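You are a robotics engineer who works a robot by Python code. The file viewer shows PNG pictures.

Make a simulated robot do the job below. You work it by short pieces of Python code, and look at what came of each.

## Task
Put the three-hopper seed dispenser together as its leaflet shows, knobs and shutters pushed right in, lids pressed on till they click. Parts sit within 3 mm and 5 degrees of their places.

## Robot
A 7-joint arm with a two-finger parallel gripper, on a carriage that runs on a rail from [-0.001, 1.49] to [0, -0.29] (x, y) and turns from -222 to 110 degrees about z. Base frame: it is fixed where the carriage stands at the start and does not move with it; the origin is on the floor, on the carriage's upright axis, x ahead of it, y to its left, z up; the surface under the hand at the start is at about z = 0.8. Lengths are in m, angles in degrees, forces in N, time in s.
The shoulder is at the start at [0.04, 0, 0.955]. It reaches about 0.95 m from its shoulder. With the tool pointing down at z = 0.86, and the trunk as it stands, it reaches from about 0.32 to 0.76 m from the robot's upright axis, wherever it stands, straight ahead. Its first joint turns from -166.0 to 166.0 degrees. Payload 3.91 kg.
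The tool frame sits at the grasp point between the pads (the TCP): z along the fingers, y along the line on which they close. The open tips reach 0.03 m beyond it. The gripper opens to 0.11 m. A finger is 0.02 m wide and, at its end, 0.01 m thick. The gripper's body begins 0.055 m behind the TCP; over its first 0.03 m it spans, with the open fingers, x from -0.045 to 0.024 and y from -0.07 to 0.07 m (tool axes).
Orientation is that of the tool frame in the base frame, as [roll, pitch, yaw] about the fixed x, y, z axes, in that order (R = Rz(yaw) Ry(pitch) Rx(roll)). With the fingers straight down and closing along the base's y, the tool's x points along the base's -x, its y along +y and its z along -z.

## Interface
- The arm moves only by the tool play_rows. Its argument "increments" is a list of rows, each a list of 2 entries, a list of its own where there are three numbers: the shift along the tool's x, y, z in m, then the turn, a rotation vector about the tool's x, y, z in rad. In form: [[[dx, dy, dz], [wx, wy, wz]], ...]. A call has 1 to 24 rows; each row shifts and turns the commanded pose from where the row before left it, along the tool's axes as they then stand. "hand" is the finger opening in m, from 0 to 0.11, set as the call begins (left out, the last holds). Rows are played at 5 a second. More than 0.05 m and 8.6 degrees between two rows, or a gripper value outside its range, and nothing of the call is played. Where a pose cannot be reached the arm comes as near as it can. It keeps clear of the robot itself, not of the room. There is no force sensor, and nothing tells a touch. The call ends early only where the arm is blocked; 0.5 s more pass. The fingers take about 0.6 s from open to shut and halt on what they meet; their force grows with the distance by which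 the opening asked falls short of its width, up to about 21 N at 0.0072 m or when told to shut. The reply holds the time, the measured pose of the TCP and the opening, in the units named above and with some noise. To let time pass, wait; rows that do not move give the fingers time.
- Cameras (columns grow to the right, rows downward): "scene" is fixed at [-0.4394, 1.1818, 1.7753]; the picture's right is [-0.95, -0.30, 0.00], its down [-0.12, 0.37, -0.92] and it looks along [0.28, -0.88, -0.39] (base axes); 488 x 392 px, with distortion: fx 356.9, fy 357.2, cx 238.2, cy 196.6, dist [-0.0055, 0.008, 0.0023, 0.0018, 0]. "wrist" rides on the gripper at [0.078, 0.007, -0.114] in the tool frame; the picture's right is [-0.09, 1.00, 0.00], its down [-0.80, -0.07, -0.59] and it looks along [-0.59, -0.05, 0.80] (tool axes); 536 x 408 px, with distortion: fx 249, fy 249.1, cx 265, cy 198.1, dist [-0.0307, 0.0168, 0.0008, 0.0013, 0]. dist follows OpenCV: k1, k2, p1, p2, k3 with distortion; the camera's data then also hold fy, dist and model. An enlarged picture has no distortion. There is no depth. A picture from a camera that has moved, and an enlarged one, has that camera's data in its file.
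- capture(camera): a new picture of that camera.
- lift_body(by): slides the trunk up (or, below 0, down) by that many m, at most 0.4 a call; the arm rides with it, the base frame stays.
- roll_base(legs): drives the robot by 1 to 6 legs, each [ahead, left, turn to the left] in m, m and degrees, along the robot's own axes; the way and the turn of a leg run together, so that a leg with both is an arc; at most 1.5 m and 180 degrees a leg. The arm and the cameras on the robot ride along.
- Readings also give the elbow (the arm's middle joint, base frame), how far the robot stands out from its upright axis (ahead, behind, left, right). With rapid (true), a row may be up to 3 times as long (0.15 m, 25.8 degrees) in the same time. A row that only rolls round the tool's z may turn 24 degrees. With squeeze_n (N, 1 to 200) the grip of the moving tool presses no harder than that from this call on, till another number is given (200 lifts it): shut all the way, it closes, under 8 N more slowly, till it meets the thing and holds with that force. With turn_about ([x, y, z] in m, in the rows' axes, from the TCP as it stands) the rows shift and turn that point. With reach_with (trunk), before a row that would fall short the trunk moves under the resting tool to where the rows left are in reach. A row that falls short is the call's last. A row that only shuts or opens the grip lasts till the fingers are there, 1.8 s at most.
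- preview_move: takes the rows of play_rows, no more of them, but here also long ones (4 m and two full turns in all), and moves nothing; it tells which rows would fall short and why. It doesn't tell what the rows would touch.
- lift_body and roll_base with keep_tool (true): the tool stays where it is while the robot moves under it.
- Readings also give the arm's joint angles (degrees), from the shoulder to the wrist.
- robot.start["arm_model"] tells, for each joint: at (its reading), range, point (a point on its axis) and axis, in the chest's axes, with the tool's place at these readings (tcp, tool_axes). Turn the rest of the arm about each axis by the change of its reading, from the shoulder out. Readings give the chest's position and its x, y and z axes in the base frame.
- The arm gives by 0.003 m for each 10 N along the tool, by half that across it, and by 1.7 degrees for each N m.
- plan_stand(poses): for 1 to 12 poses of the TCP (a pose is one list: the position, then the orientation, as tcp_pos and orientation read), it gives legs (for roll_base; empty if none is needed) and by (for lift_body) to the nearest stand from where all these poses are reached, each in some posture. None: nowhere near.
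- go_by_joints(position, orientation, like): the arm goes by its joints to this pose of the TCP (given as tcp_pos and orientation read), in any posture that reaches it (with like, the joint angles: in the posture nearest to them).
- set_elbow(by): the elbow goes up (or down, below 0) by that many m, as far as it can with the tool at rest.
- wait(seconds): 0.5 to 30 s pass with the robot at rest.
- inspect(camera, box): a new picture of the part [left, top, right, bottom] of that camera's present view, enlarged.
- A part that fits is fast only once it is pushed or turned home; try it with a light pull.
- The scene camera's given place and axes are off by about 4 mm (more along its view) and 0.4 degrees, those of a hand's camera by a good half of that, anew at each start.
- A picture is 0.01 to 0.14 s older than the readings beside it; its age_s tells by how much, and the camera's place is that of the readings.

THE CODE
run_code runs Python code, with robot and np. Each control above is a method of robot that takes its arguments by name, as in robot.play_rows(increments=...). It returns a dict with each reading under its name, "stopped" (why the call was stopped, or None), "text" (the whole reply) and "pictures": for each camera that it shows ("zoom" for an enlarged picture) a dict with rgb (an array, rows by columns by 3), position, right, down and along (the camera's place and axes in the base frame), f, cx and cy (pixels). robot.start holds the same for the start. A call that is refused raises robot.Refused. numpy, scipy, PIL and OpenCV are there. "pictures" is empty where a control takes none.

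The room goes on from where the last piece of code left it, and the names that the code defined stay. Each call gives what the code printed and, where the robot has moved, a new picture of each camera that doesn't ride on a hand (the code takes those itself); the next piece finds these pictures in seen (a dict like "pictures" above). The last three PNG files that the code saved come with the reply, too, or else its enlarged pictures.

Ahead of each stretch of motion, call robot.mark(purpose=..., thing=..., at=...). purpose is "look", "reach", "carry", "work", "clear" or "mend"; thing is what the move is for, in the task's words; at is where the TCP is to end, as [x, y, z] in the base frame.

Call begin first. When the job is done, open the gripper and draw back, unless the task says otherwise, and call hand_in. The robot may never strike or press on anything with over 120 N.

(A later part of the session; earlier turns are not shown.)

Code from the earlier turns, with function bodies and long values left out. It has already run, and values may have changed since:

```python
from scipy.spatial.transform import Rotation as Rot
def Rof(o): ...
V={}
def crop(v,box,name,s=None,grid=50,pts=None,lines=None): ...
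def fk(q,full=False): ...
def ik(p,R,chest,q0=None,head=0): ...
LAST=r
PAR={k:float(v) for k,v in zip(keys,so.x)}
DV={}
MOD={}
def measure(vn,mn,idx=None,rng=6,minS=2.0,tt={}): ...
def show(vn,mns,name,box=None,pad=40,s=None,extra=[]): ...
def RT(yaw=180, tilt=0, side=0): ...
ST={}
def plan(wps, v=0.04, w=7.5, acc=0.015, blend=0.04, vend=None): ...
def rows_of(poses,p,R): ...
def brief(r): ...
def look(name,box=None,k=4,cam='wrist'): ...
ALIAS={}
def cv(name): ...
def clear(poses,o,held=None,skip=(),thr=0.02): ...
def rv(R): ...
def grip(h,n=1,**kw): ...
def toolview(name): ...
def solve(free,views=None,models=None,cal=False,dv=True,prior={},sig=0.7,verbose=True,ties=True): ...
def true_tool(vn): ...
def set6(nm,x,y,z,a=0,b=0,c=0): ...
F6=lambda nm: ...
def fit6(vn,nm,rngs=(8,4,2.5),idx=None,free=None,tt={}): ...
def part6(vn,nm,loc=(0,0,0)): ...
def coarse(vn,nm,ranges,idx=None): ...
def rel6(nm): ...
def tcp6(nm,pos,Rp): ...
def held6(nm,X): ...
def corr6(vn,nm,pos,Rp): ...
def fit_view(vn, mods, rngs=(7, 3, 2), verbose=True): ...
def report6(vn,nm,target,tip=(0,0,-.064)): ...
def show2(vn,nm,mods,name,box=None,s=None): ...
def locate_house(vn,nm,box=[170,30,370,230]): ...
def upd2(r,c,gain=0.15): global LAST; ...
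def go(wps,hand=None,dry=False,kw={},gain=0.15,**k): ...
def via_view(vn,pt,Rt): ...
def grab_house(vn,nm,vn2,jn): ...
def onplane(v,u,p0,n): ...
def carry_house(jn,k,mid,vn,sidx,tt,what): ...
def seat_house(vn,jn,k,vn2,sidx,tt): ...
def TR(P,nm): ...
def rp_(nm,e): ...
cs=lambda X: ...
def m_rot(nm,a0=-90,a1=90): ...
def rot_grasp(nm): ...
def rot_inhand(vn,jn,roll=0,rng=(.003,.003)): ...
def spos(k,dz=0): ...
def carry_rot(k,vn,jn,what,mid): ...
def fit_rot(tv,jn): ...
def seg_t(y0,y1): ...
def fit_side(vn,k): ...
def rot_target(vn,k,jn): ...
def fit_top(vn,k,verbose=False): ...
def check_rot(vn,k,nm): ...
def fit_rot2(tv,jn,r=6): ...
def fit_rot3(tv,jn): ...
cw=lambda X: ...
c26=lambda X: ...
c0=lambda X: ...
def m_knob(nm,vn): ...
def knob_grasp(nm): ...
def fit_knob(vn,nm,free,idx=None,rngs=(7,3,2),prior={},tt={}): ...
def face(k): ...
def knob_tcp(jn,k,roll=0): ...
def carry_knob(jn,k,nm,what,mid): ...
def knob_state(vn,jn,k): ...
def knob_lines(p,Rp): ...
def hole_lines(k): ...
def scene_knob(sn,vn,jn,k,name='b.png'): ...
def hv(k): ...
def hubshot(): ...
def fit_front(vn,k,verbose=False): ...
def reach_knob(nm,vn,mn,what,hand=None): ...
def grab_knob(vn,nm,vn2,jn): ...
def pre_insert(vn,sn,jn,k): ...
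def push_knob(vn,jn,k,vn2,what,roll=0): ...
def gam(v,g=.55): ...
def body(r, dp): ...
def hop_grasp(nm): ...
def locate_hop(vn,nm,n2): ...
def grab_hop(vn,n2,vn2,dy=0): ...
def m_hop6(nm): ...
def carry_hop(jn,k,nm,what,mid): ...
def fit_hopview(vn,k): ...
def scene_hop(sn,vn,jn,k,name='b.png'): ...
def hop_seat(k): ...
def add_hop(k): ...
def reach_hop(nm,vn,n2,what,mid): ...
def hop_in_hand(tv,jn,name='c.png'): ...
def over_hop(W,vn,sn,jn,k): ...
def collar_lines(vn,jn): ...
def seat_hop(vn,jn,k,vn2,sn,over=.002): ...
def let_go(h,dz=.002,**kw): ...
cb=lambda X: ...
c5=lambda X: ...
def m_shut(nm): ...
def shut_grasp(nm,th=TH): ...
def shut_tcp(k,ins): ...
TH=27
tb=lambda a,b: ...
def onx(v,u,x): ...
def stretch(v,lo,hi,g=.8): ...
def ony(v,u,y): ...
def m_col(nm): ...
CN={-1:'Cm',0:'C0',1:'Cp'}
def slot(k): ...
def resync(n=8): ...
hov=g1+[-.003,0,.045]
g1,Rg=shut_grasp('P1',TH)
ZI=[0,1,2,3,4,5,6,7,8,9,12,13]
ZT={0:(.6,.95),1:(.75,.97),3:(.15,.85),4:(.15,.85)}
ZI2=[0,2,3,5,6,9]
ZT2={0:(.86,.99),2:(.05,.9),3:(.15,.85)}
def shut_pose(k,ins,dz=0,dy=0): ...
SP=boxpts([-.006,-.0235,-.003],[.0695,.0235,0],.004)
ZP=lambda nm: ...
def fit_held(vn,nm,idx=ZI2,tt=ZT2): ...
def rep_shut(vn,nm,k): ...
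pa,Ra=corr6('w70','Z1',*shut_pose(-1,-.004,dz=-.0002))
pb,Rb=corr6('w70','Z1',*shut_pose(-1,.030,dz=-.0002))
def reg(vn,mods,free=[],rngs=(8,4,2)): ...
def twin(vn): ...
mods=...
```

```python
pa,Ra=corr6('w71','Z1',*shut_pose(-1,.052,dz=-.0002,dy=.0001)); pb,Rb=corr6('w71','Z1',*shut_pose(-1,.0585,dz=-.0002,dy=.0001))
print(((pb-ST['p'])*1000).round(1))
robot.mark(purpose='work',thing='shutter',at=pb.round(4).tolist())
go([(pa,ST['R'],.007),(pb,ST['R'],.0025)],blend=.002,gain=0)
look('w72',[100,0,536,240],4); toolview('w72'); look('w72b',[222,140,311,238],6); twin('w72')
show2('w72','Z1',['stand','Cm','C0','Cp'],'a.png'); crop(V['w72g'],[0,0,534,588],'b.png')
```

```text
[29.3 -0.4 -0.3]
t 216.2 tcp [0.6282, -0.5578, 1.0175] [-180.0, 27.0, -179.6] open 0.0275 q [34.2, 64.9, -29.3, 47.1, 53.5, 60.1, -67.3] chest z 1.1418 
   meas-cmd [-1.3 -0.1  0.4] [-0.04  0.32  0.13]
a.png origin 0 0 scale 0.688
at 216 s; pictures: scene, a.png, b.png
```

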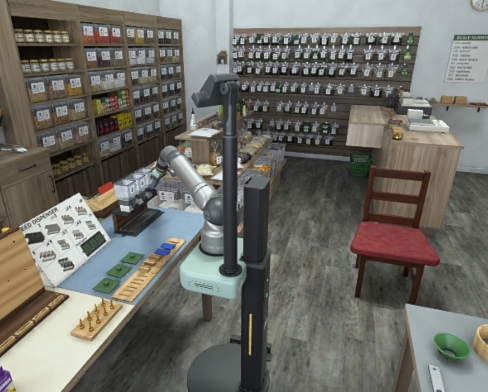

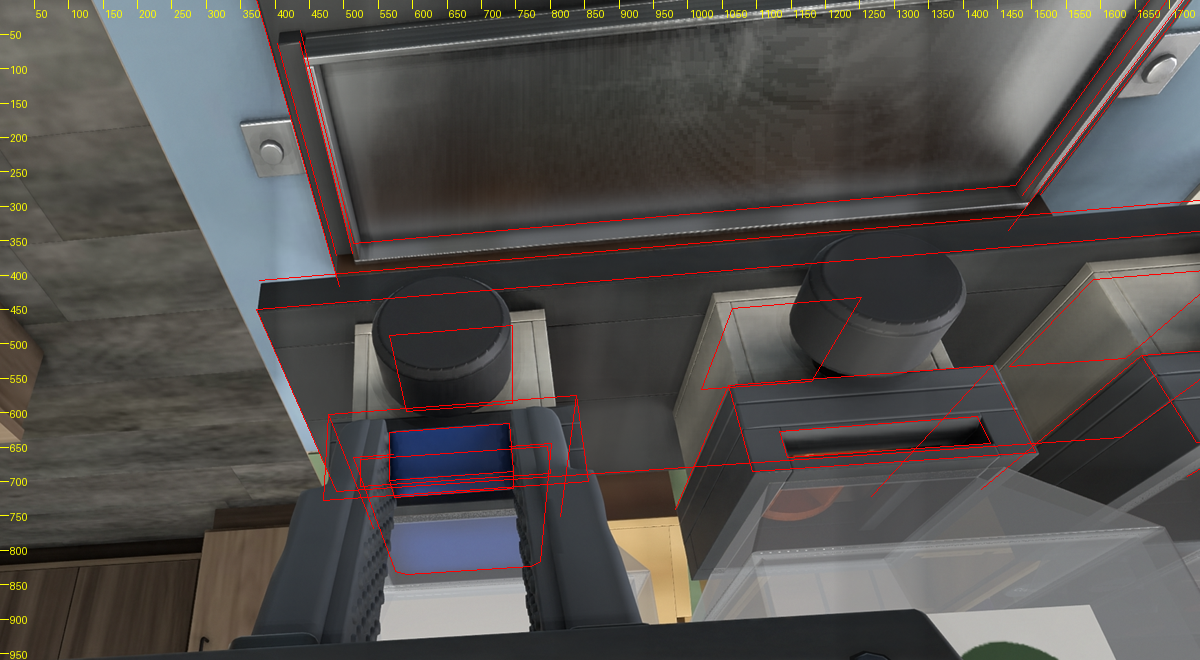

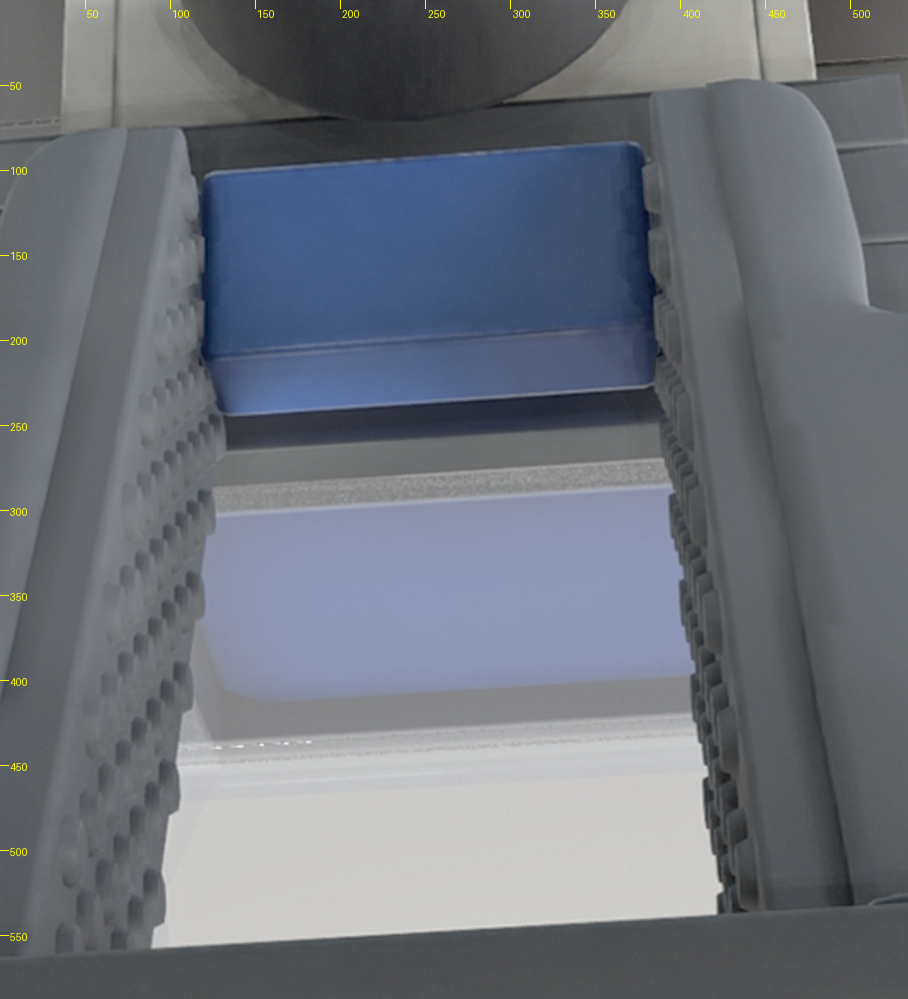

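```python
mods={'stand':([17,18,12,26,15],{17:(.3,.6),18:(.25,.65),12:seg_t(-.06,-.035),26:seg_t(-.06,-.02),15:(.55,.98)}),
      'C0':([0,1,2,4,5,6,7],{0:(.03,.3),6:(.15,.85),7:(.15,.85)}),'Cp':([1],{})}
reg('w72',mods,rngs=(8,4,2.5)); rep_shut('w72','Z1',-1)
c=slot(-1); ex=[(c+[.057,-.0239,dz],c+[.057,.0239,dz]) for dz in(.0073,)]+[(c+[.057,-.0239,.0073],c+[.057,-.0239,.0015]),(c+[.057,-.0239,.0073],c+[.009,-.0239,.0073])]
v=stretch(cv('w72b'),40,150,1); crop(v,[80,200,450,500],'b.png',lines=ex+MOD['Cm'](PAR)[3:6]); show('w72',['stand','C0','Cp','Cm','Smv'],'a.png',box=[350,0,1744,950]); crop(v,[80,200,450,500],'c.png')
```

```text
w72/stand n5 0.3 ; w72/C0 n7 0.8 ; w72/Cp n1 0.4 
DV [-0.3 -0.3  0.5  1.1 -0.4  1.8] view-cmd [-0.  -0.9 -0.2] [-0.08  0.42 -0.09]
front [58.1 -0.2  0.6] rear [-11.4  -0.1   1. ] ang [-0.1   0.34 -0.05]
a.png origin 350 0 scale 0.861
at 216 s; pictures: b.png, a.png, c.png
```

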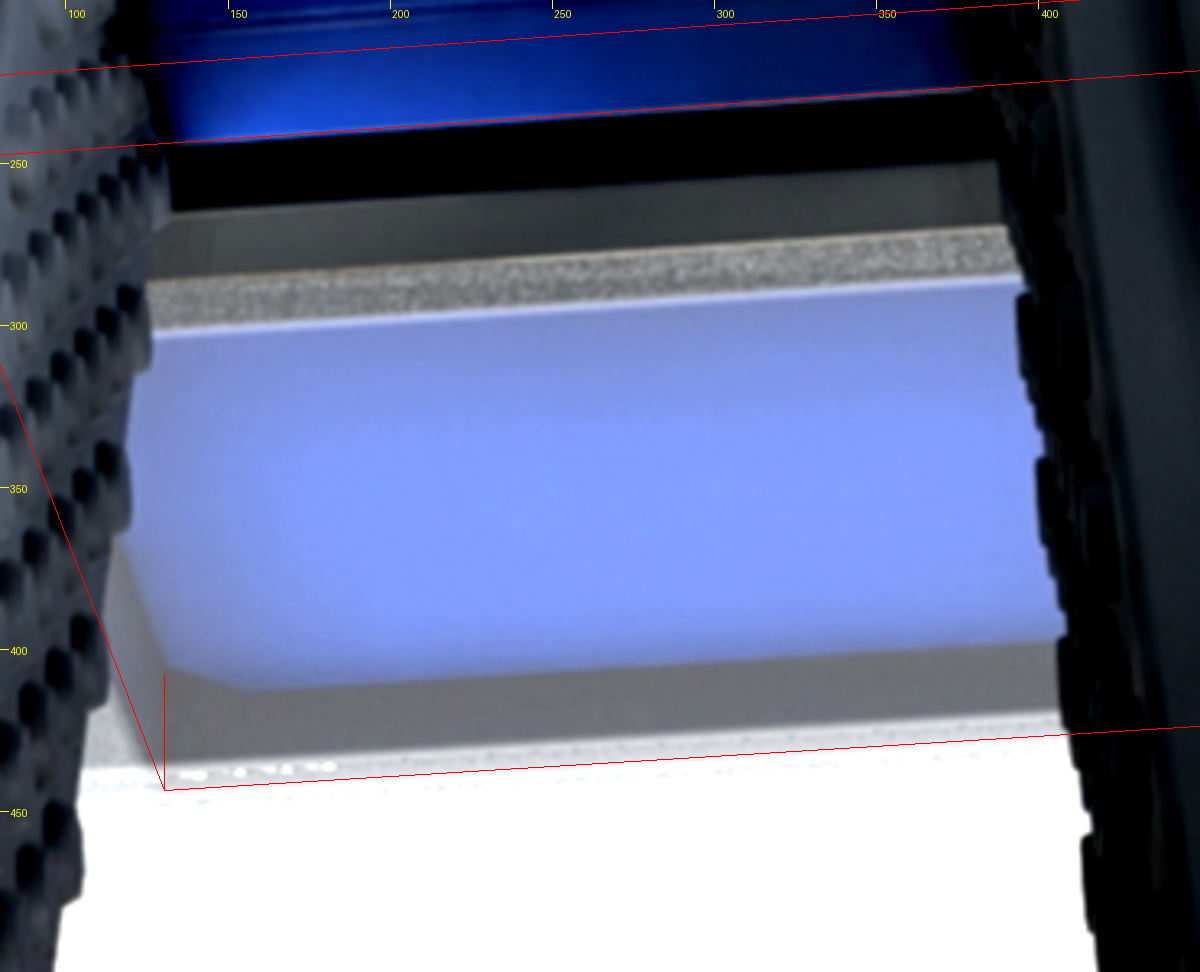

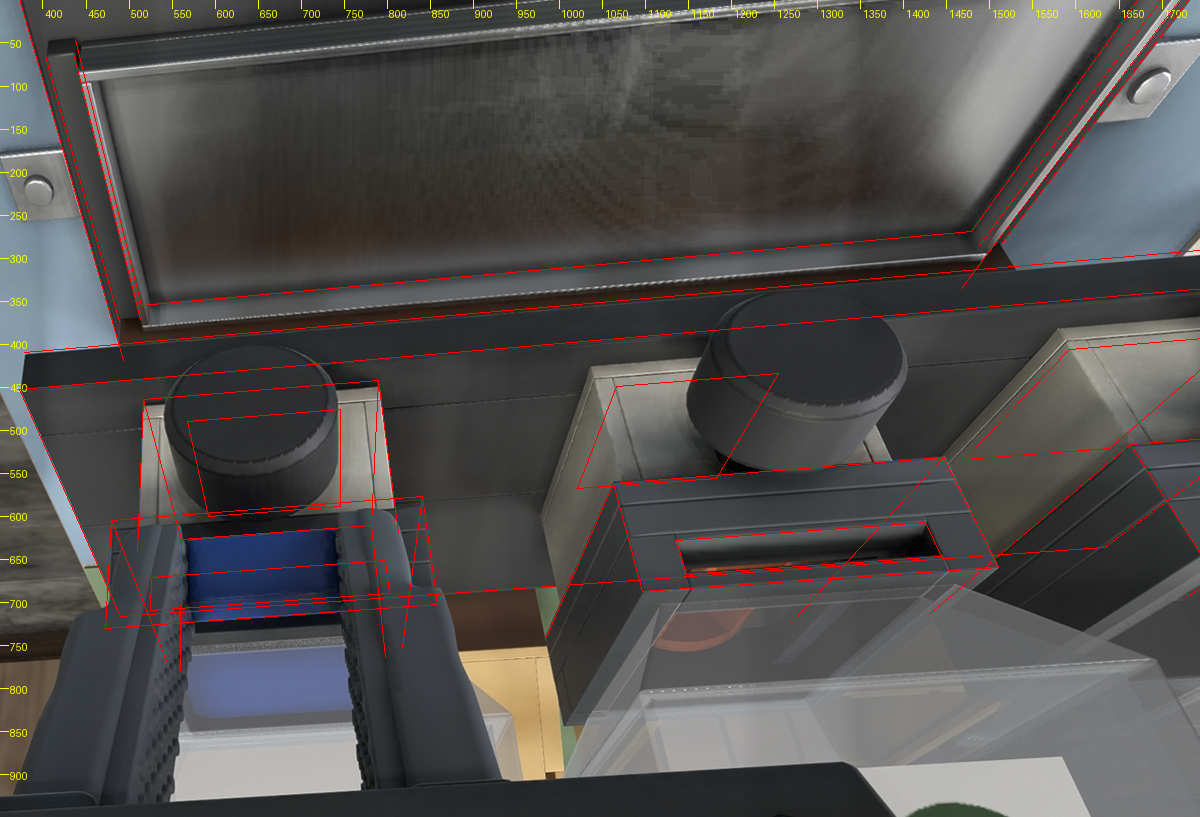

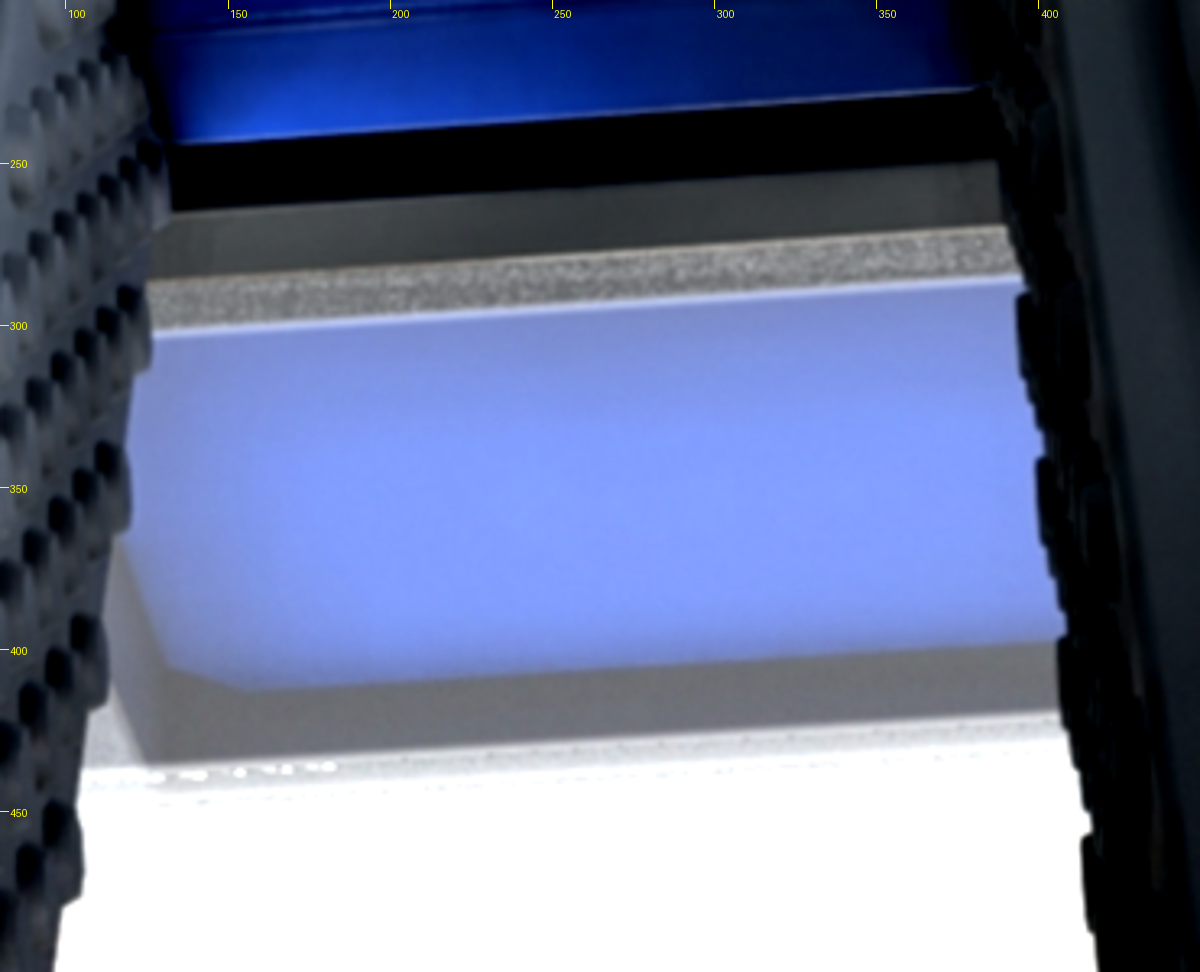

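```python
W1=np.array([.545,-.515,1.065])
robot.mark(purpose='clear',thing='shutter',at=W1.tolist())
r=robot.play_rows(increments=[[(ST['cR'].T@[-.0005,0,0]).tolist(),[0,0,0]],[[0,0,0],[0,0,0]]],hand=.046); upd2(r,(ST['cp']+[-.0005,0,0],ST['cR']),0); brief(r)
wp=[(ST['p']+[-.028,0,.028],ST['R'],.02),(W1,RT(180,TH))]
cm=plan(wp,blend=.02); clear(cm,.046)
go(wp,blend=.02)
look('w73',[60,0,536,240],4)
show('w73',['stand','Cm','C0','Cp'],'a.png',box=[0,0,1904,960]); crop(gam(V['w73'],.7),[350,450,1000,900],'b.png')
```

```text
t 217.0 tcp [0.6299, -0.5583, 1.0169] [-180.0, 27.0, -179.6] open 0.0461 q [34.2, 65.0, -29.3, 46.9, 53.5, 60.1, -67.2] chest z 1.1418 
clear(7 rows): fing-Uf-1 1@0, fing-Uc-1 3@0, body-U-1 4@0, fing-U-1 4@0, fing-k-1 12@0, fing-h-1 17@0
t 218.8 tcp [0.5437, -0.5152, 1.0627] [-179.8, 27.0, -179.5] open 0.0461 q [30.0, 46.5, -30.1, 77.1, 54.4, 54.0, -80.1] chest z 1.1418 
   meas-cmd [-1.3 -0.2 -2.3] [-0.18 -0.    0.41]
a.png origin 0 0 scale 0.63
at 219 s; pictures: scene, a.png, b.png
```

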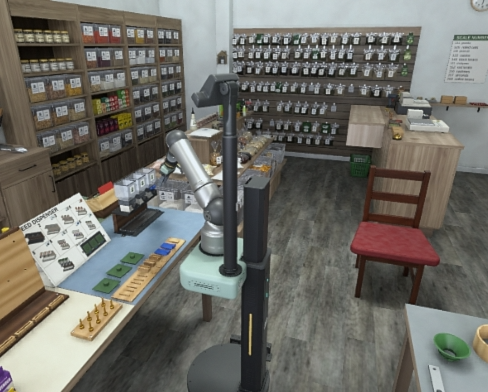

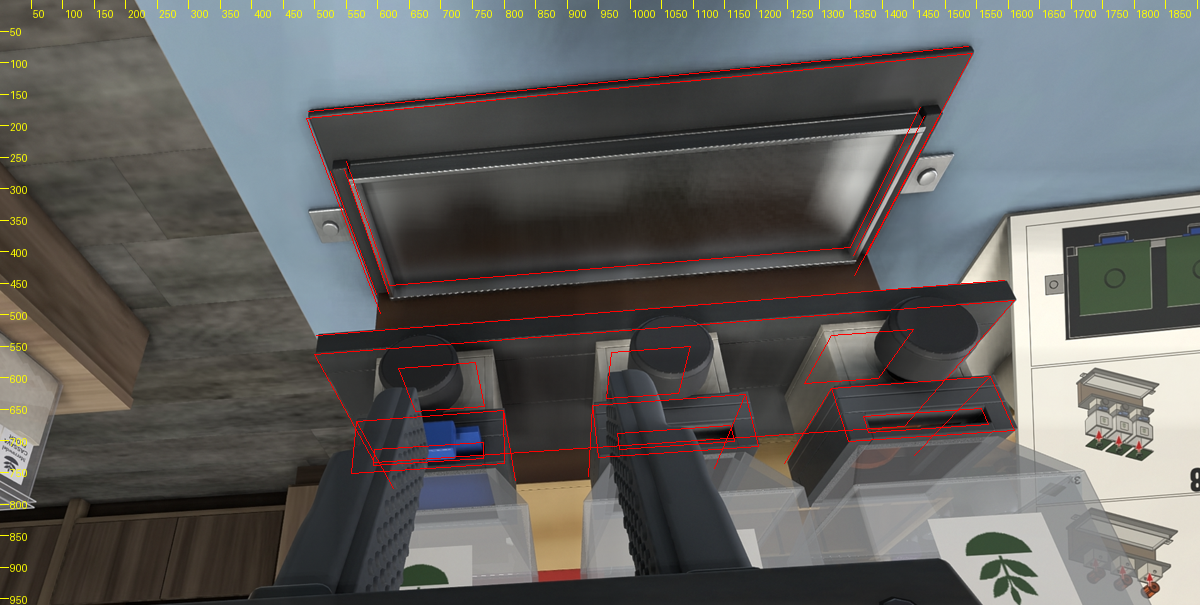

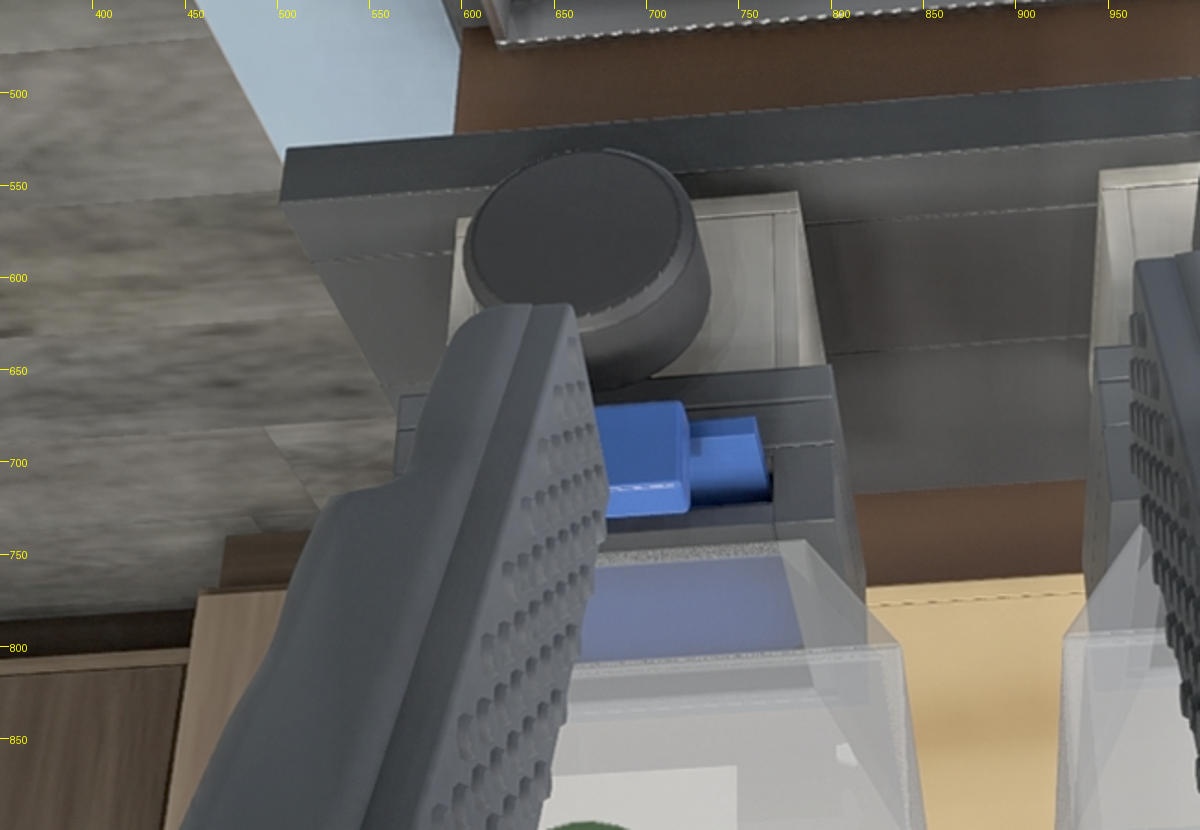

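```python
look('w73b',[200,130,289,198],6); twin('w73')
mods={'stand':([16,27,17,18,12,26,15],{16:(.03,.97),27:(.03,.97),17:(.02,.4),18:(.55,.98),12:seg_t(-.07,-.03),26:seg_t(-.07,-.03),15:(.6,.98)}),
      'Cp':([0,1,2,4,5,6,7],{0:(.03,.3),6:(.15,.85),7:(.15,.85)}),'C0':([0,2],{0:(.7,.97)})}
reg('w73',mods)
for g in(5,3):
    measure('w73g','Cm',[0,2,3,5],rng=g,tt={0:(.65,.97),3:(.55,.97),5:(.8,.97)}); solve(['Cmx','Cmy'],views=['w73g'],models=['Cm'],dv=False,ties=False,verbose=g==3)
c=slot(-1); MOD['Y1']=m_shut('Y1'); set6('Y1',c[0]-.0125,c[1],c[2]+.0007,0,0,.15)
for g in(8,4,2):
    measure('w73g','Y1',[5,6,9,11,13,1],rng=g,tt={5:(.55,.95),6:(.55,.95),9:(.55,.95),11:(.2,.9),1:(.01,.1)}); solve(['Y1x','Y1y'],views=['w73g'],models=['Y1'],dv=False,ties=False,verbose=g==2)
print('insertion',(PAR['Y1x']+.0695-PAR['Cmx'])*1000)
show('w73g',['Y1','Cm'],'a.png',box=[0,100,534,408])
```

```text
w73/stand n7 0.4 ; w73/Cp n7 0.5 ; w73/C0 n2 0.4 
DV [-0.5  0.9  0.4 -0.  -0.5  0.4] view-cmd [ 0.8 -0.9 -2.1] [-0.09 -0.12  0.14]
Cmx=0.6534(0.0001) Cmy=-0.5576(0.0002)
w73g/Cm n4 0.6 
Y1x=0.6398(0.0001) Y1y=-0.5577(0.0001)
w73g/Y1 n6 0.7 
insertion 55.89869099229128
a.png origin 0 100 scale 2.247
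at 219 s; pictures: a.png
```

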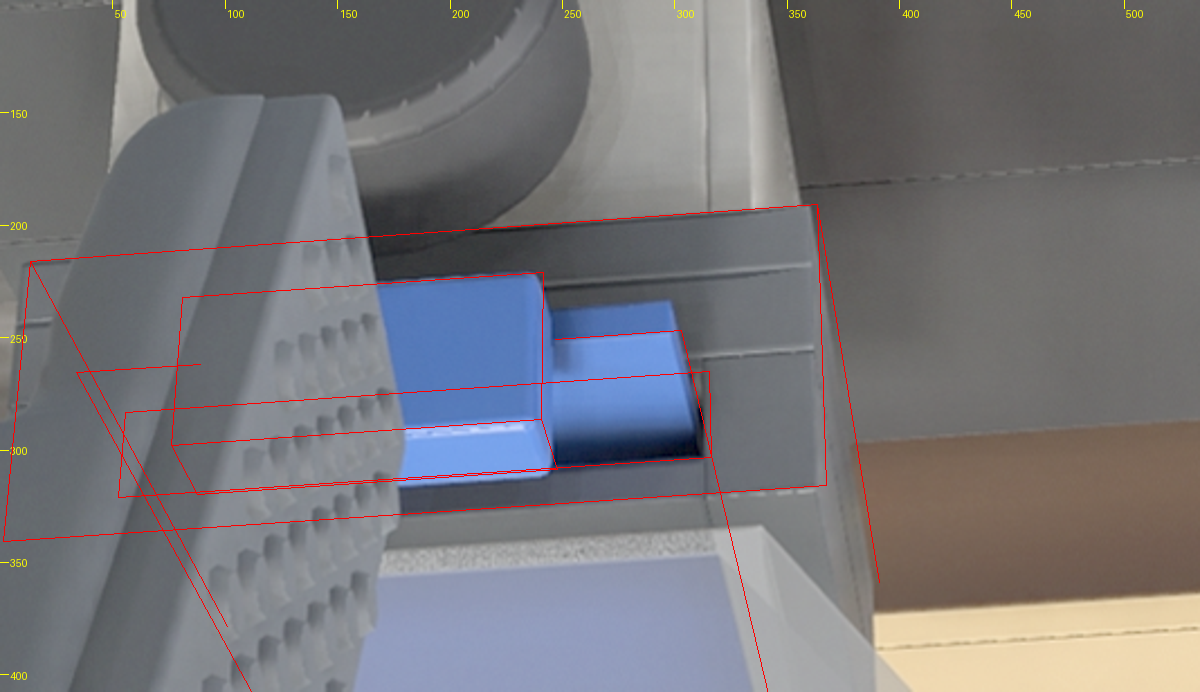

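```python
PAR['Cmy']=-.5580; PAR['Cmx']=.6538
for cy in(.05,.07):
    ch=np.array([0,cy,1.14]); print(cy,ik(np.array([.631,-.4525,1.016]),RT(180,27),ch,np.array([34,60,-25,50,50,60,-70.])),ik(np.array([.336,-.1704,.89]),RT(180,27),ch,np.array([45,35,-5,141,120,27,-168.])))
g2,Rg=shut_grasp('P2',TH)
robot.mark(purpose='reach',thing='shutter',at=g2.round(4).tolist())
y0=LAST['chest position'][1]
r=robot.roll_base(legs=[[0,.115,0]]); body(r,np.array([0,r['chest position'][1]-y0,0])); print(r['chest position'])
hov=g2+[-.003,0,.045]
wp=[(hov+[.025,-.01,.045],None),(hov,Rg)]
cm=go(wp,dry=True); clear(cm,.046)
```

```text
Traceback (most recent call last):
  File "code135", line 4, in <module>
    ch=np.array([0,cy,1.14]); print(cy,ik(np.array([.631,-.4525,1.016]),RT(180,27),ch,np.array([34,60,-25,50,50,60,-70.])),ik(np.array([.336,-.1704,.89]),RT(180,27),ch,np.array([45,35,-5,141,120,27,-168.])))
                                       ~~^^^^^^^^^^^^^^^^^^^^^^^^^^^^^^^^^^^^^^^^^^^^^^^^^^^^^^^^^^^^^^^^^^^^^^^^^^^^^^^^^
  File "code11", line 16, in ik
    s=least_squares(f,np.clip(q0,RNG[:,0]+.1,RNG[:,1]-.1),bounds=(RNG[:,0],RNG[:,1]))
  File "code11", line 15, in f
    a,b=fk(q); return np.r_[(a-pl)*1000,Rot.from_matrix(b@Rl.T).as_rotvec()*300,(q-q0)*0.002,q[2]*0.005]
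        ~~^^^
  File "code11", line 7, in fk
    pts.append(R@PT[i]+t)
                 ~~^^^
KeyError: 0
at 219 s; pictures: none, as the robot has not moved
```

```python
am=robot.start['arm_model']
PT=np.array(am['point'])
print(fk(np.array(LAST['joint angles']))[0]+LAST['chest position'],LAST['tcp_pos'])
for cy in(.05,.065):
    ch=np.array([0,cy,1.14]); print(cy,ik(np.array([.631,-.4525,1.016]),RT(180,27),ch,np.array([34,60,-25,50,50,60,-70.])),ik(np.array([.336,-.1704,.89]),RT(180,27),ch,np.array([45,35,-5,141,120,27,-168.])))
g2,Rg=shut_grasp('P2',TH)
robot.mark(purpose='reach',thing='shutter',at=g2.round(4).tolist())
y0=LAST['chest position'][1]
r=robot.roll_base(legs=[[0,.115,0]]); body(r,np.array([0,r['chest position'][1]-y0,0])); print(r['chest position'])
hov=g2+[-.003,0,.045]
wp=[(hov+[.025,-.01,.045],None),(hov,Rg)]
cm=go(wp,dry=True); clear(cm,.046)
```

```text
[ 0.5459 -0.5122  1.0628] [0.5437, -0.5152, 1.0627]
0.05 (array([ 42.5,  62.8,  -7.3,  46.5,  31.2,  54.8, -59.4]), 0.0) (array([  42.4,   34.8,   -5.3,  143. ,  126.3,   27.9, -172. ]), 0.0)
0.065 (array([ 43.7,  65.8,  -7.2,  40.5,  30.6,  57.7, -58.4]), 0.0) (array([  47.6,   35.1,   -1.7,  141.1,  123.6,   25.5, -171.8]), 0.0)
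t 220.2 tcp [0.544, -0.4008, 1.0627] [-179.7, 27.1, -179.7] open 0.0461 q [30.0, 46.4, -30.2, 77.0, 54.3, 54.1, -80.0] chest z 1.1393 
   meas-pred [-0.8 -1.7 -2. ] [-0.24 -0.1   0.1 ] [-0.585, 0.005] [-0.0021, 0.065, -0.2]
[0.0007, 0.062, 1.1393]
11 every row is in reach
clear(11 rows):
at 220 s; pictures: scene
```

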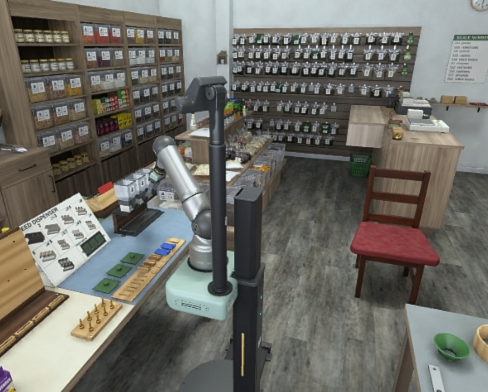

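```python
go(wp,hand=.040,kw=dict(squeeze_n=12))
look('w74',[130,40,420,235],4)
PAR['q1']=.0018
def fit_pick(vn,nm):
    coarse(vn,nm,{nm+'y':(.003,.001),nm+'z':(.003,.001)},idx=[0,1,2,5,6,9,10,11])
    for g in(4,3,2):
        measure(vn,nm,[0,1,2,5,6,7,8,9,10,11,12,13],rng=g,tt={0:(.05,.6),1:(.05,.6)})
        solve([nm+c for c in('x','y','z','z_r')],views=[vn],models=[nm],dv=False,ties=False,verbose=g==2)
    print('view-cmd',((true_tool(vn)[0]-ST['cp'])*1000).round(1))
    V[vn+'g']=gam(V[vn],.6); ALIAS[vn+'g']=vn
    show(vn+'g',[nm],'a.png',pad=90)
fit_pick('w74','P2')
```

```text
t 222.9 tcp [0.3325, -0.2326, 0.89] [-179.8, 27.1, -179.7] open 0.0402 q [40.1, 38.0, -16.8, 133.8, 104.3, 32.4, -154.2] chest z 1.1391 
   meas-cmd [-1.  -1.4 -2.4] [-0.18 -0.1  -0.04]
P2x=0.3527(0.0003) P2y=-0.2317(0.0000) P2z=0.8204(0.0003) P2z_r=0.18(0.15)
w74/P2 n12 0.3 
view-cmd [-0.5 -0.4  0.9]
a.png origin 317 181 scale 2.342
at 223 s; pictures: scene, a.png
```

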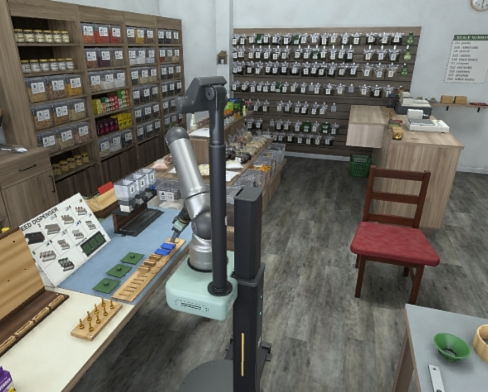

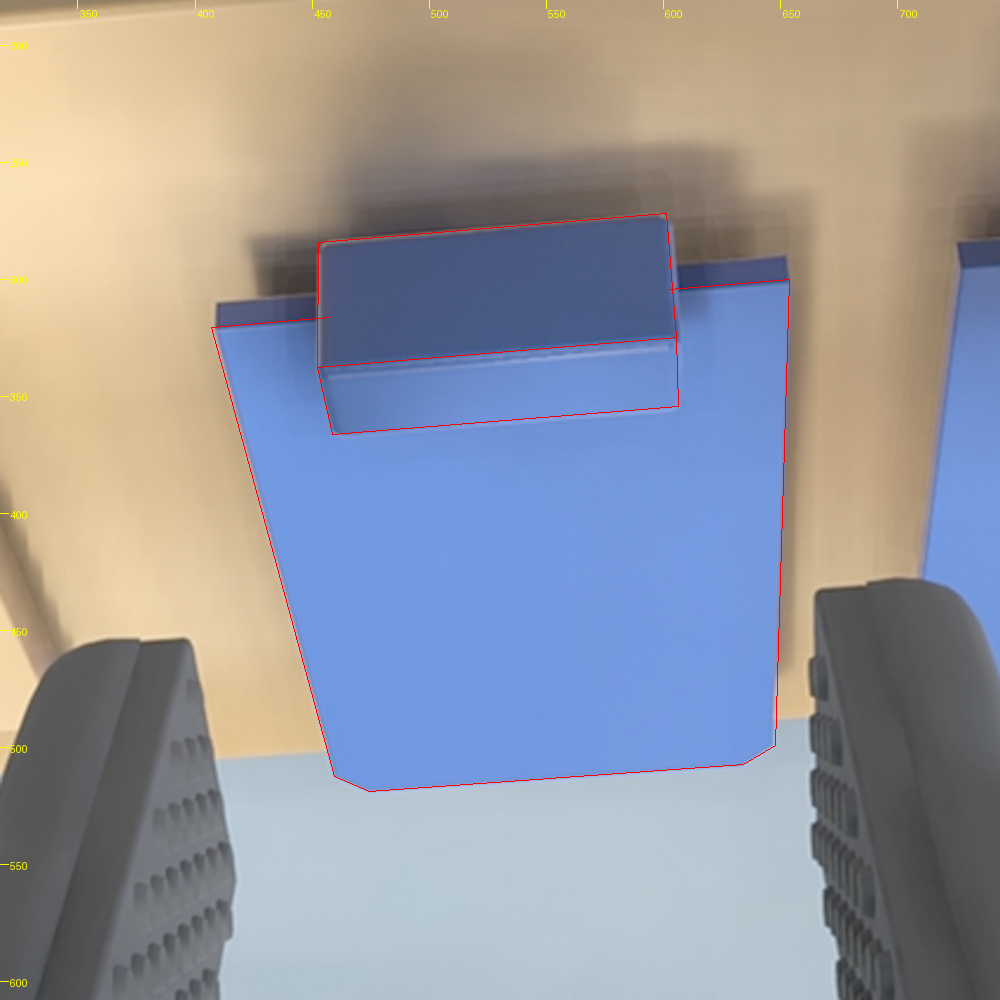

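```python
def pick_shut(vn,nm,zn,v1,v2):
    g,Rg_=shut_grasp(nm,TH); tp,tR=via_view(vn,g+[-.001,0,0],Rg_); print(tp.round(4),np.degrees(rv(tR@ST['R'].T)).round(2))
    go([(tp,tR,.018)],hand=.036)
    look(v1,[190,100,360,235],5); toolview(v1)
    MOD[zn]=m_shut(zn); set6(zn,.001,0,-.029,0,27,0)
    coarse(v1+'t',zn,{zn+'y':(.003,.0005),zn+'x':(.003,.0005)},idx=[2,3,4,5,6,7,8,9,12,13])
    fit6(v1+'t',zn,rngs=(5,3,2),idx=ZI,tt=ZT)
    t,Rr=rel6(zn); print('origin in tool',(t*1000).round(1),'ang',Rot.from_matrix(Rg_@Rr).as_euler('xyz',degrees=True).round(2),'tip',((Rr.T@(np.array([-.01,0,.03])-t))*1000).round(1))
    show(v1+'t',[zn],'a.png',box=[0,0,850,675])
    if abs(t[1])<.0013:
        grip(.022,squeeze_n=6)
        look(v2,[190,100,360,235],5); toolview(v2); show(v2+'t',[zn],'b.png',box=[0,0,850,675])
pick_shut('w74','P2','Z2','w75','w76')
```

```text
[ 0.3362 -0.2313  0.8465] [0.1  0.02 0.01]
t 224.1 tcp [0.3357, -0.2312, 0.8467] [-179.7, 27.1, -179.7] open 0.0361 q [39.2, 46.0, -17.1, 131.7, 113.5, 35.8, -162.4] chest z 1.1391 
   meas-cmd [-0.5  0.1  0.2] [-0.34 -0.11 -0.09]
Z2x=0.0025(0.0002) Z2y=0.0000(0.0000) Z2z=-0.0312(0.0003) Z2x_r=-0.11(0.12) Z2y_r=27.27(0.07) Z2z_r=-0.03(0.09)
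w75t/Z2 n12 0.2 
origin in tool [-2.5  0.  31.2] ang [-0.09  0.27  0.15] tip [ 6.2 -0.   4.5]
a.png origin 0 0 scale 1.412
t 225.3 tcp [0.3357, -0.2311, 0.8467] [-179.7, 27.1, -179.7] open 0.0276 q [39.1, 46.0, -17.1, 131.7, 113.6, 35.8, -162.4] chest z 1.1391 
b.png origin 0 0 scale 1.412
at 225 s; pictures: scene, a.png, b.png
```

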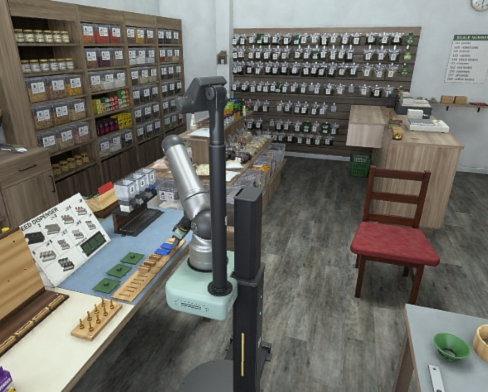

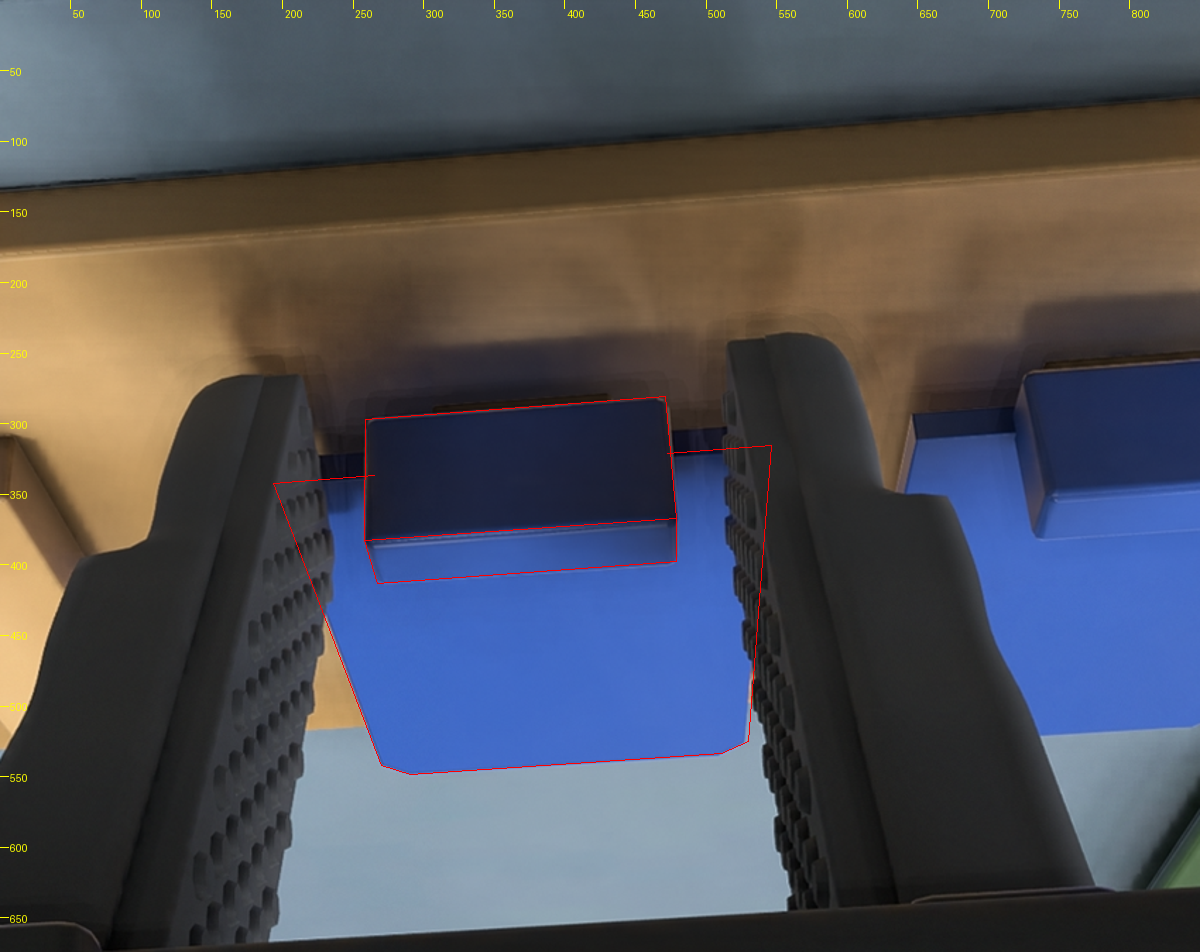

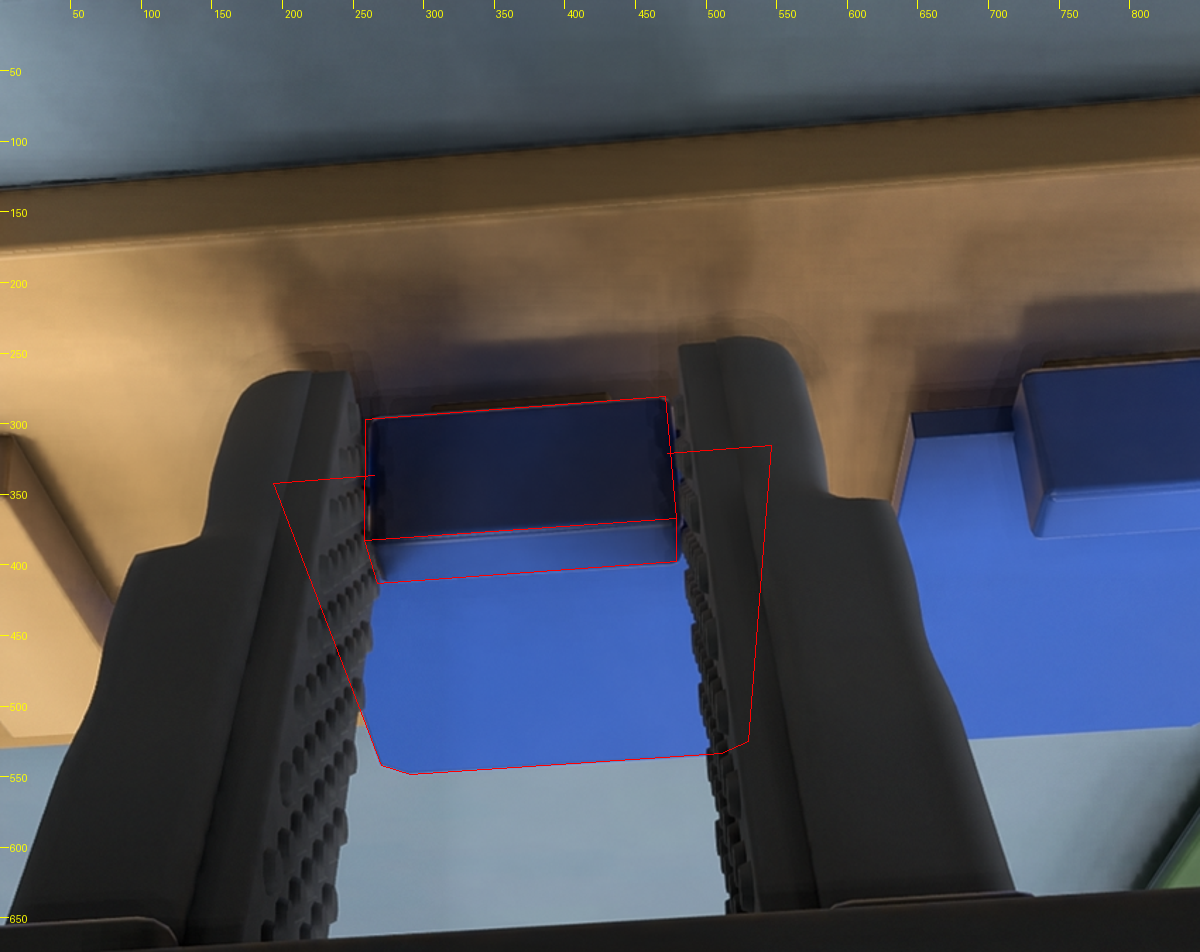

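```python
def carry_shut(zn,k,vn):
    pe,Re=tcp6(zn,*shut_pose(k,.057)); p0,R0_=tcp6(zn,*shut_pose(k,-.014)); p0=p0+[0,.0005,.0012]
    wp=[(ST['p']+[.002,0,.035],None,.025),(p0+[-.075,.02,.0],R0_),(p0,R0_,.025)]
    cm=go(wp,dry=True); clear(cm,.028,held=held6(zn,SP))
    t=robot.preview_move(increments=rows_of([cm[2],cm[len(cm)//2],cm[-1],(pe+[.003,0,0],Re)],ST['cp'],ST['cR']))['text']; print(t)
    if 'every row' not in t: return
    robot.mark(purpose='carry',thing='shutter',at=pe.round(4).tolist())
    go(wp,hand=.018,kw=dict(squeeze_n=16))
    look(vn,[0,0,536,240],4); toolview(vn); look(vn+'b',[222,140,311,238],6); twin(vn)
    show2(vn,zn,['stand','Cm','C0','Cp'],'a.png'); crop(V[vn+'g'],[0,0,534,588],'b.png')
carry_shut('Z2',0,'w77')
```

```text
14 every row is in reach
clear(14 rows): fing-board 10@0, held-board 11@0, held-k0 11@12, held-Uf0 12@13, held-Uc0 14@13, fing-table 18@0, held-h0 19@13, held-table 19@0
every row is in reach
t 228.6 tcp [0.5531, -0.4516, 1.016] [179.8, 27.3, -179.8] open 0.027 q [36.5, 56.5, -27.5, 64.5, 55.3, 56.1, -79.7] chest z 1.1394 
   meas-cmd [-1.2  0.7 -1.6] [ 0.08 -0.03  0.12]
a.png origin 0 0 scale 0.56
at 229 s; pictures: scene, a.png, b.png
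```

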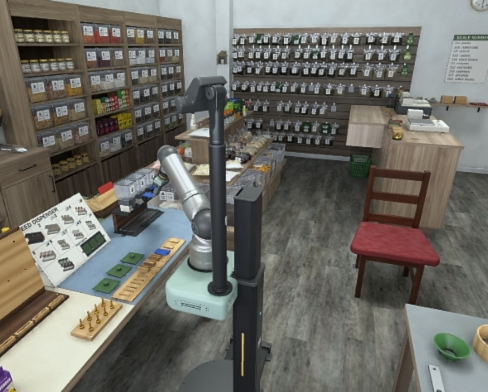

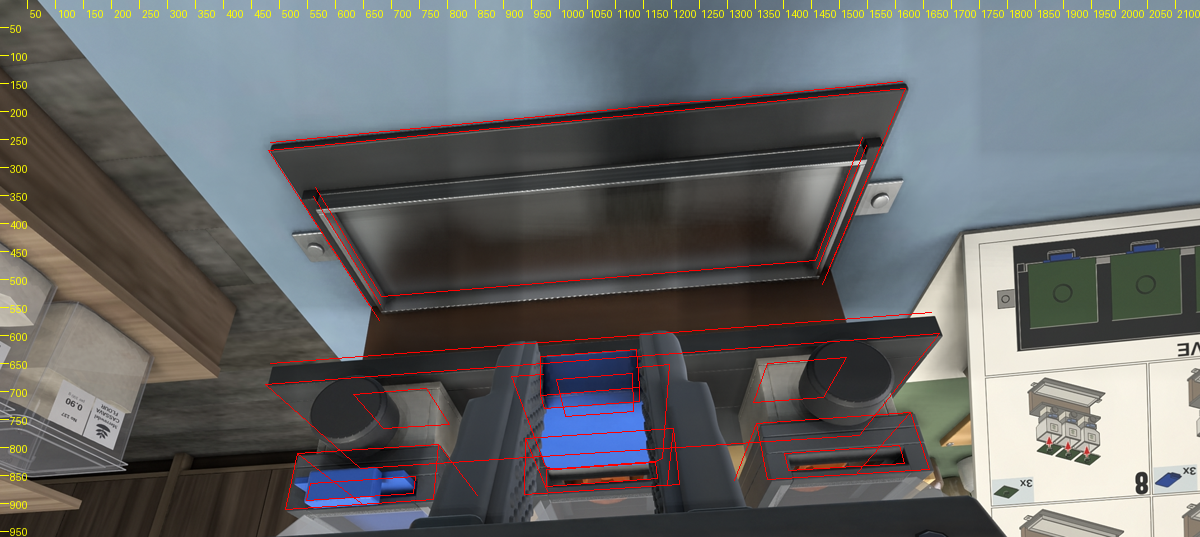

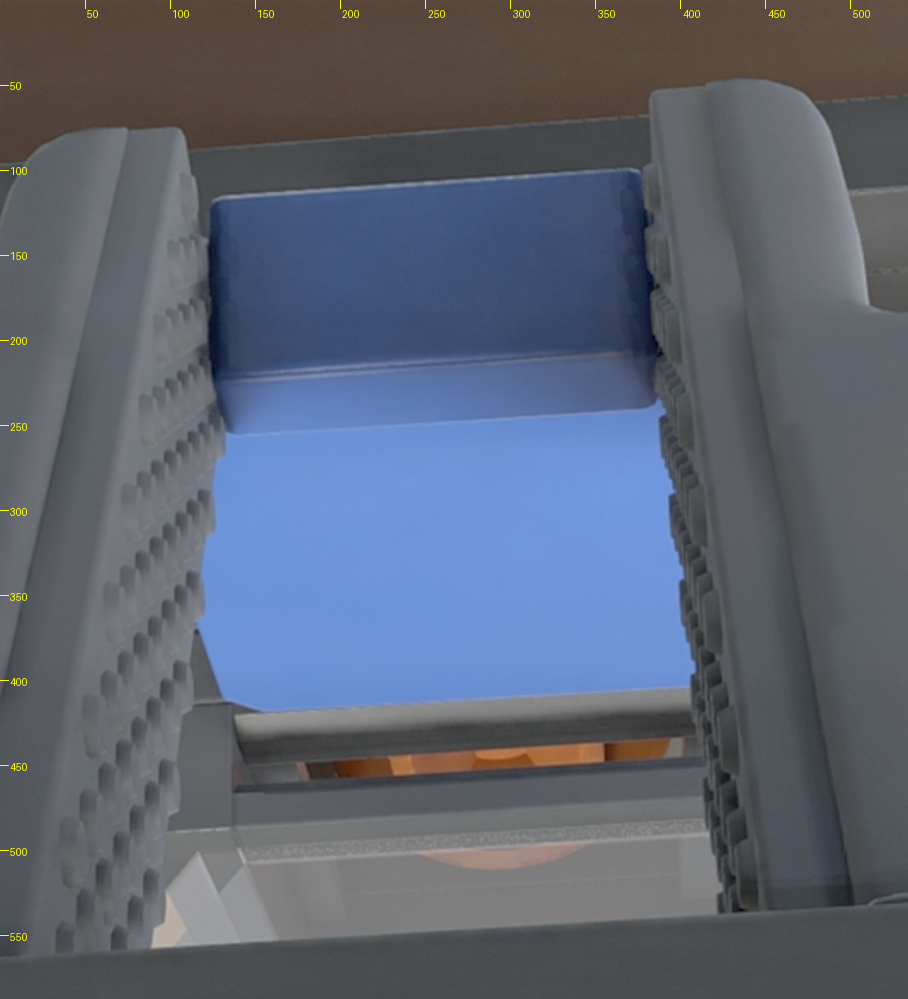

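```python
mods={'stand':([16,27,17,18,12,26,13,15],{16:(.03,.97),27:(.03,.97),17:(.02,.4),18:(.55,.98),12:seg_t(.045,.08),26:seg_t(.045,.15),13:(.01,.12),15:(.88,.99)}),
      'Cm':([1,2],{}),'C0':([5,6],{5:(.05,.8),6:(.15,.85)}),'Cp':([0,1,2,4,5,6,7],{0:(.03,.3),6:(.15,.85),7:(.15,.85)})}
reg('w77',mods,free=['C0y','Cmy'],rngs=(8,4,2))
def fit_held(vn,nm,idx=[0,2,3,5,6,9,12,13],tt={0:(.86,.99),2:(.05,.9),3:(.15,.85)}):
    pr=ZP(nm); pr[nm+'y']=(PAR[nm+'y'],.0003)
    for g in(8,3,2):
        measure(vn,nm,idx[:-2],rng=g,tt=tt); solve(F6(nm),views=[vn],models=[nm],dv=False,ties=False,prior=pr,verbose=g==2)
fit_held('w77bt','Z2'); rep_shut('w77','Z2',0)
show2('w77g','Z2',['C0'],'b.png'); show('w77',['stand','C0','Cp','Cm','Y1'],'a.png',box=[450,550,1750,950])
```

```text
C0y=-0.4530(0.0002) Cmy=-0.5585(0.0002)
w77/stand n8 0.3 [26]; w77/Cm n2 0.3 ; w77/C0 n2 0.1 ; w77/Cp n7 0.5 
DV [-1.1 -0.5  0.7  1.2 -0.3  0.4] view-cmd [ 0.9  0.1 -1.1] [0.07 0.01 0.08]
Z2x=0.0024(0.0002) Z2y=0.0002(0.0002) Z2z=-0.0310(0.0003) Z2x_r=0.09(0.21) Z2y_r=27.19(0.07) Z2z_r=-0.25(0.23)
w77bt/Z2 n6 0.2 
front [-13.4   1.3   0.1] rear [-82.9   1.4   0. ] ang [ 0.38 -0.07 -0.11]
b.png origin 0 0 scale 1.701
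a.png origin 450 550 scale 0.923
at 229 s; pictures: b.png, a.png
```

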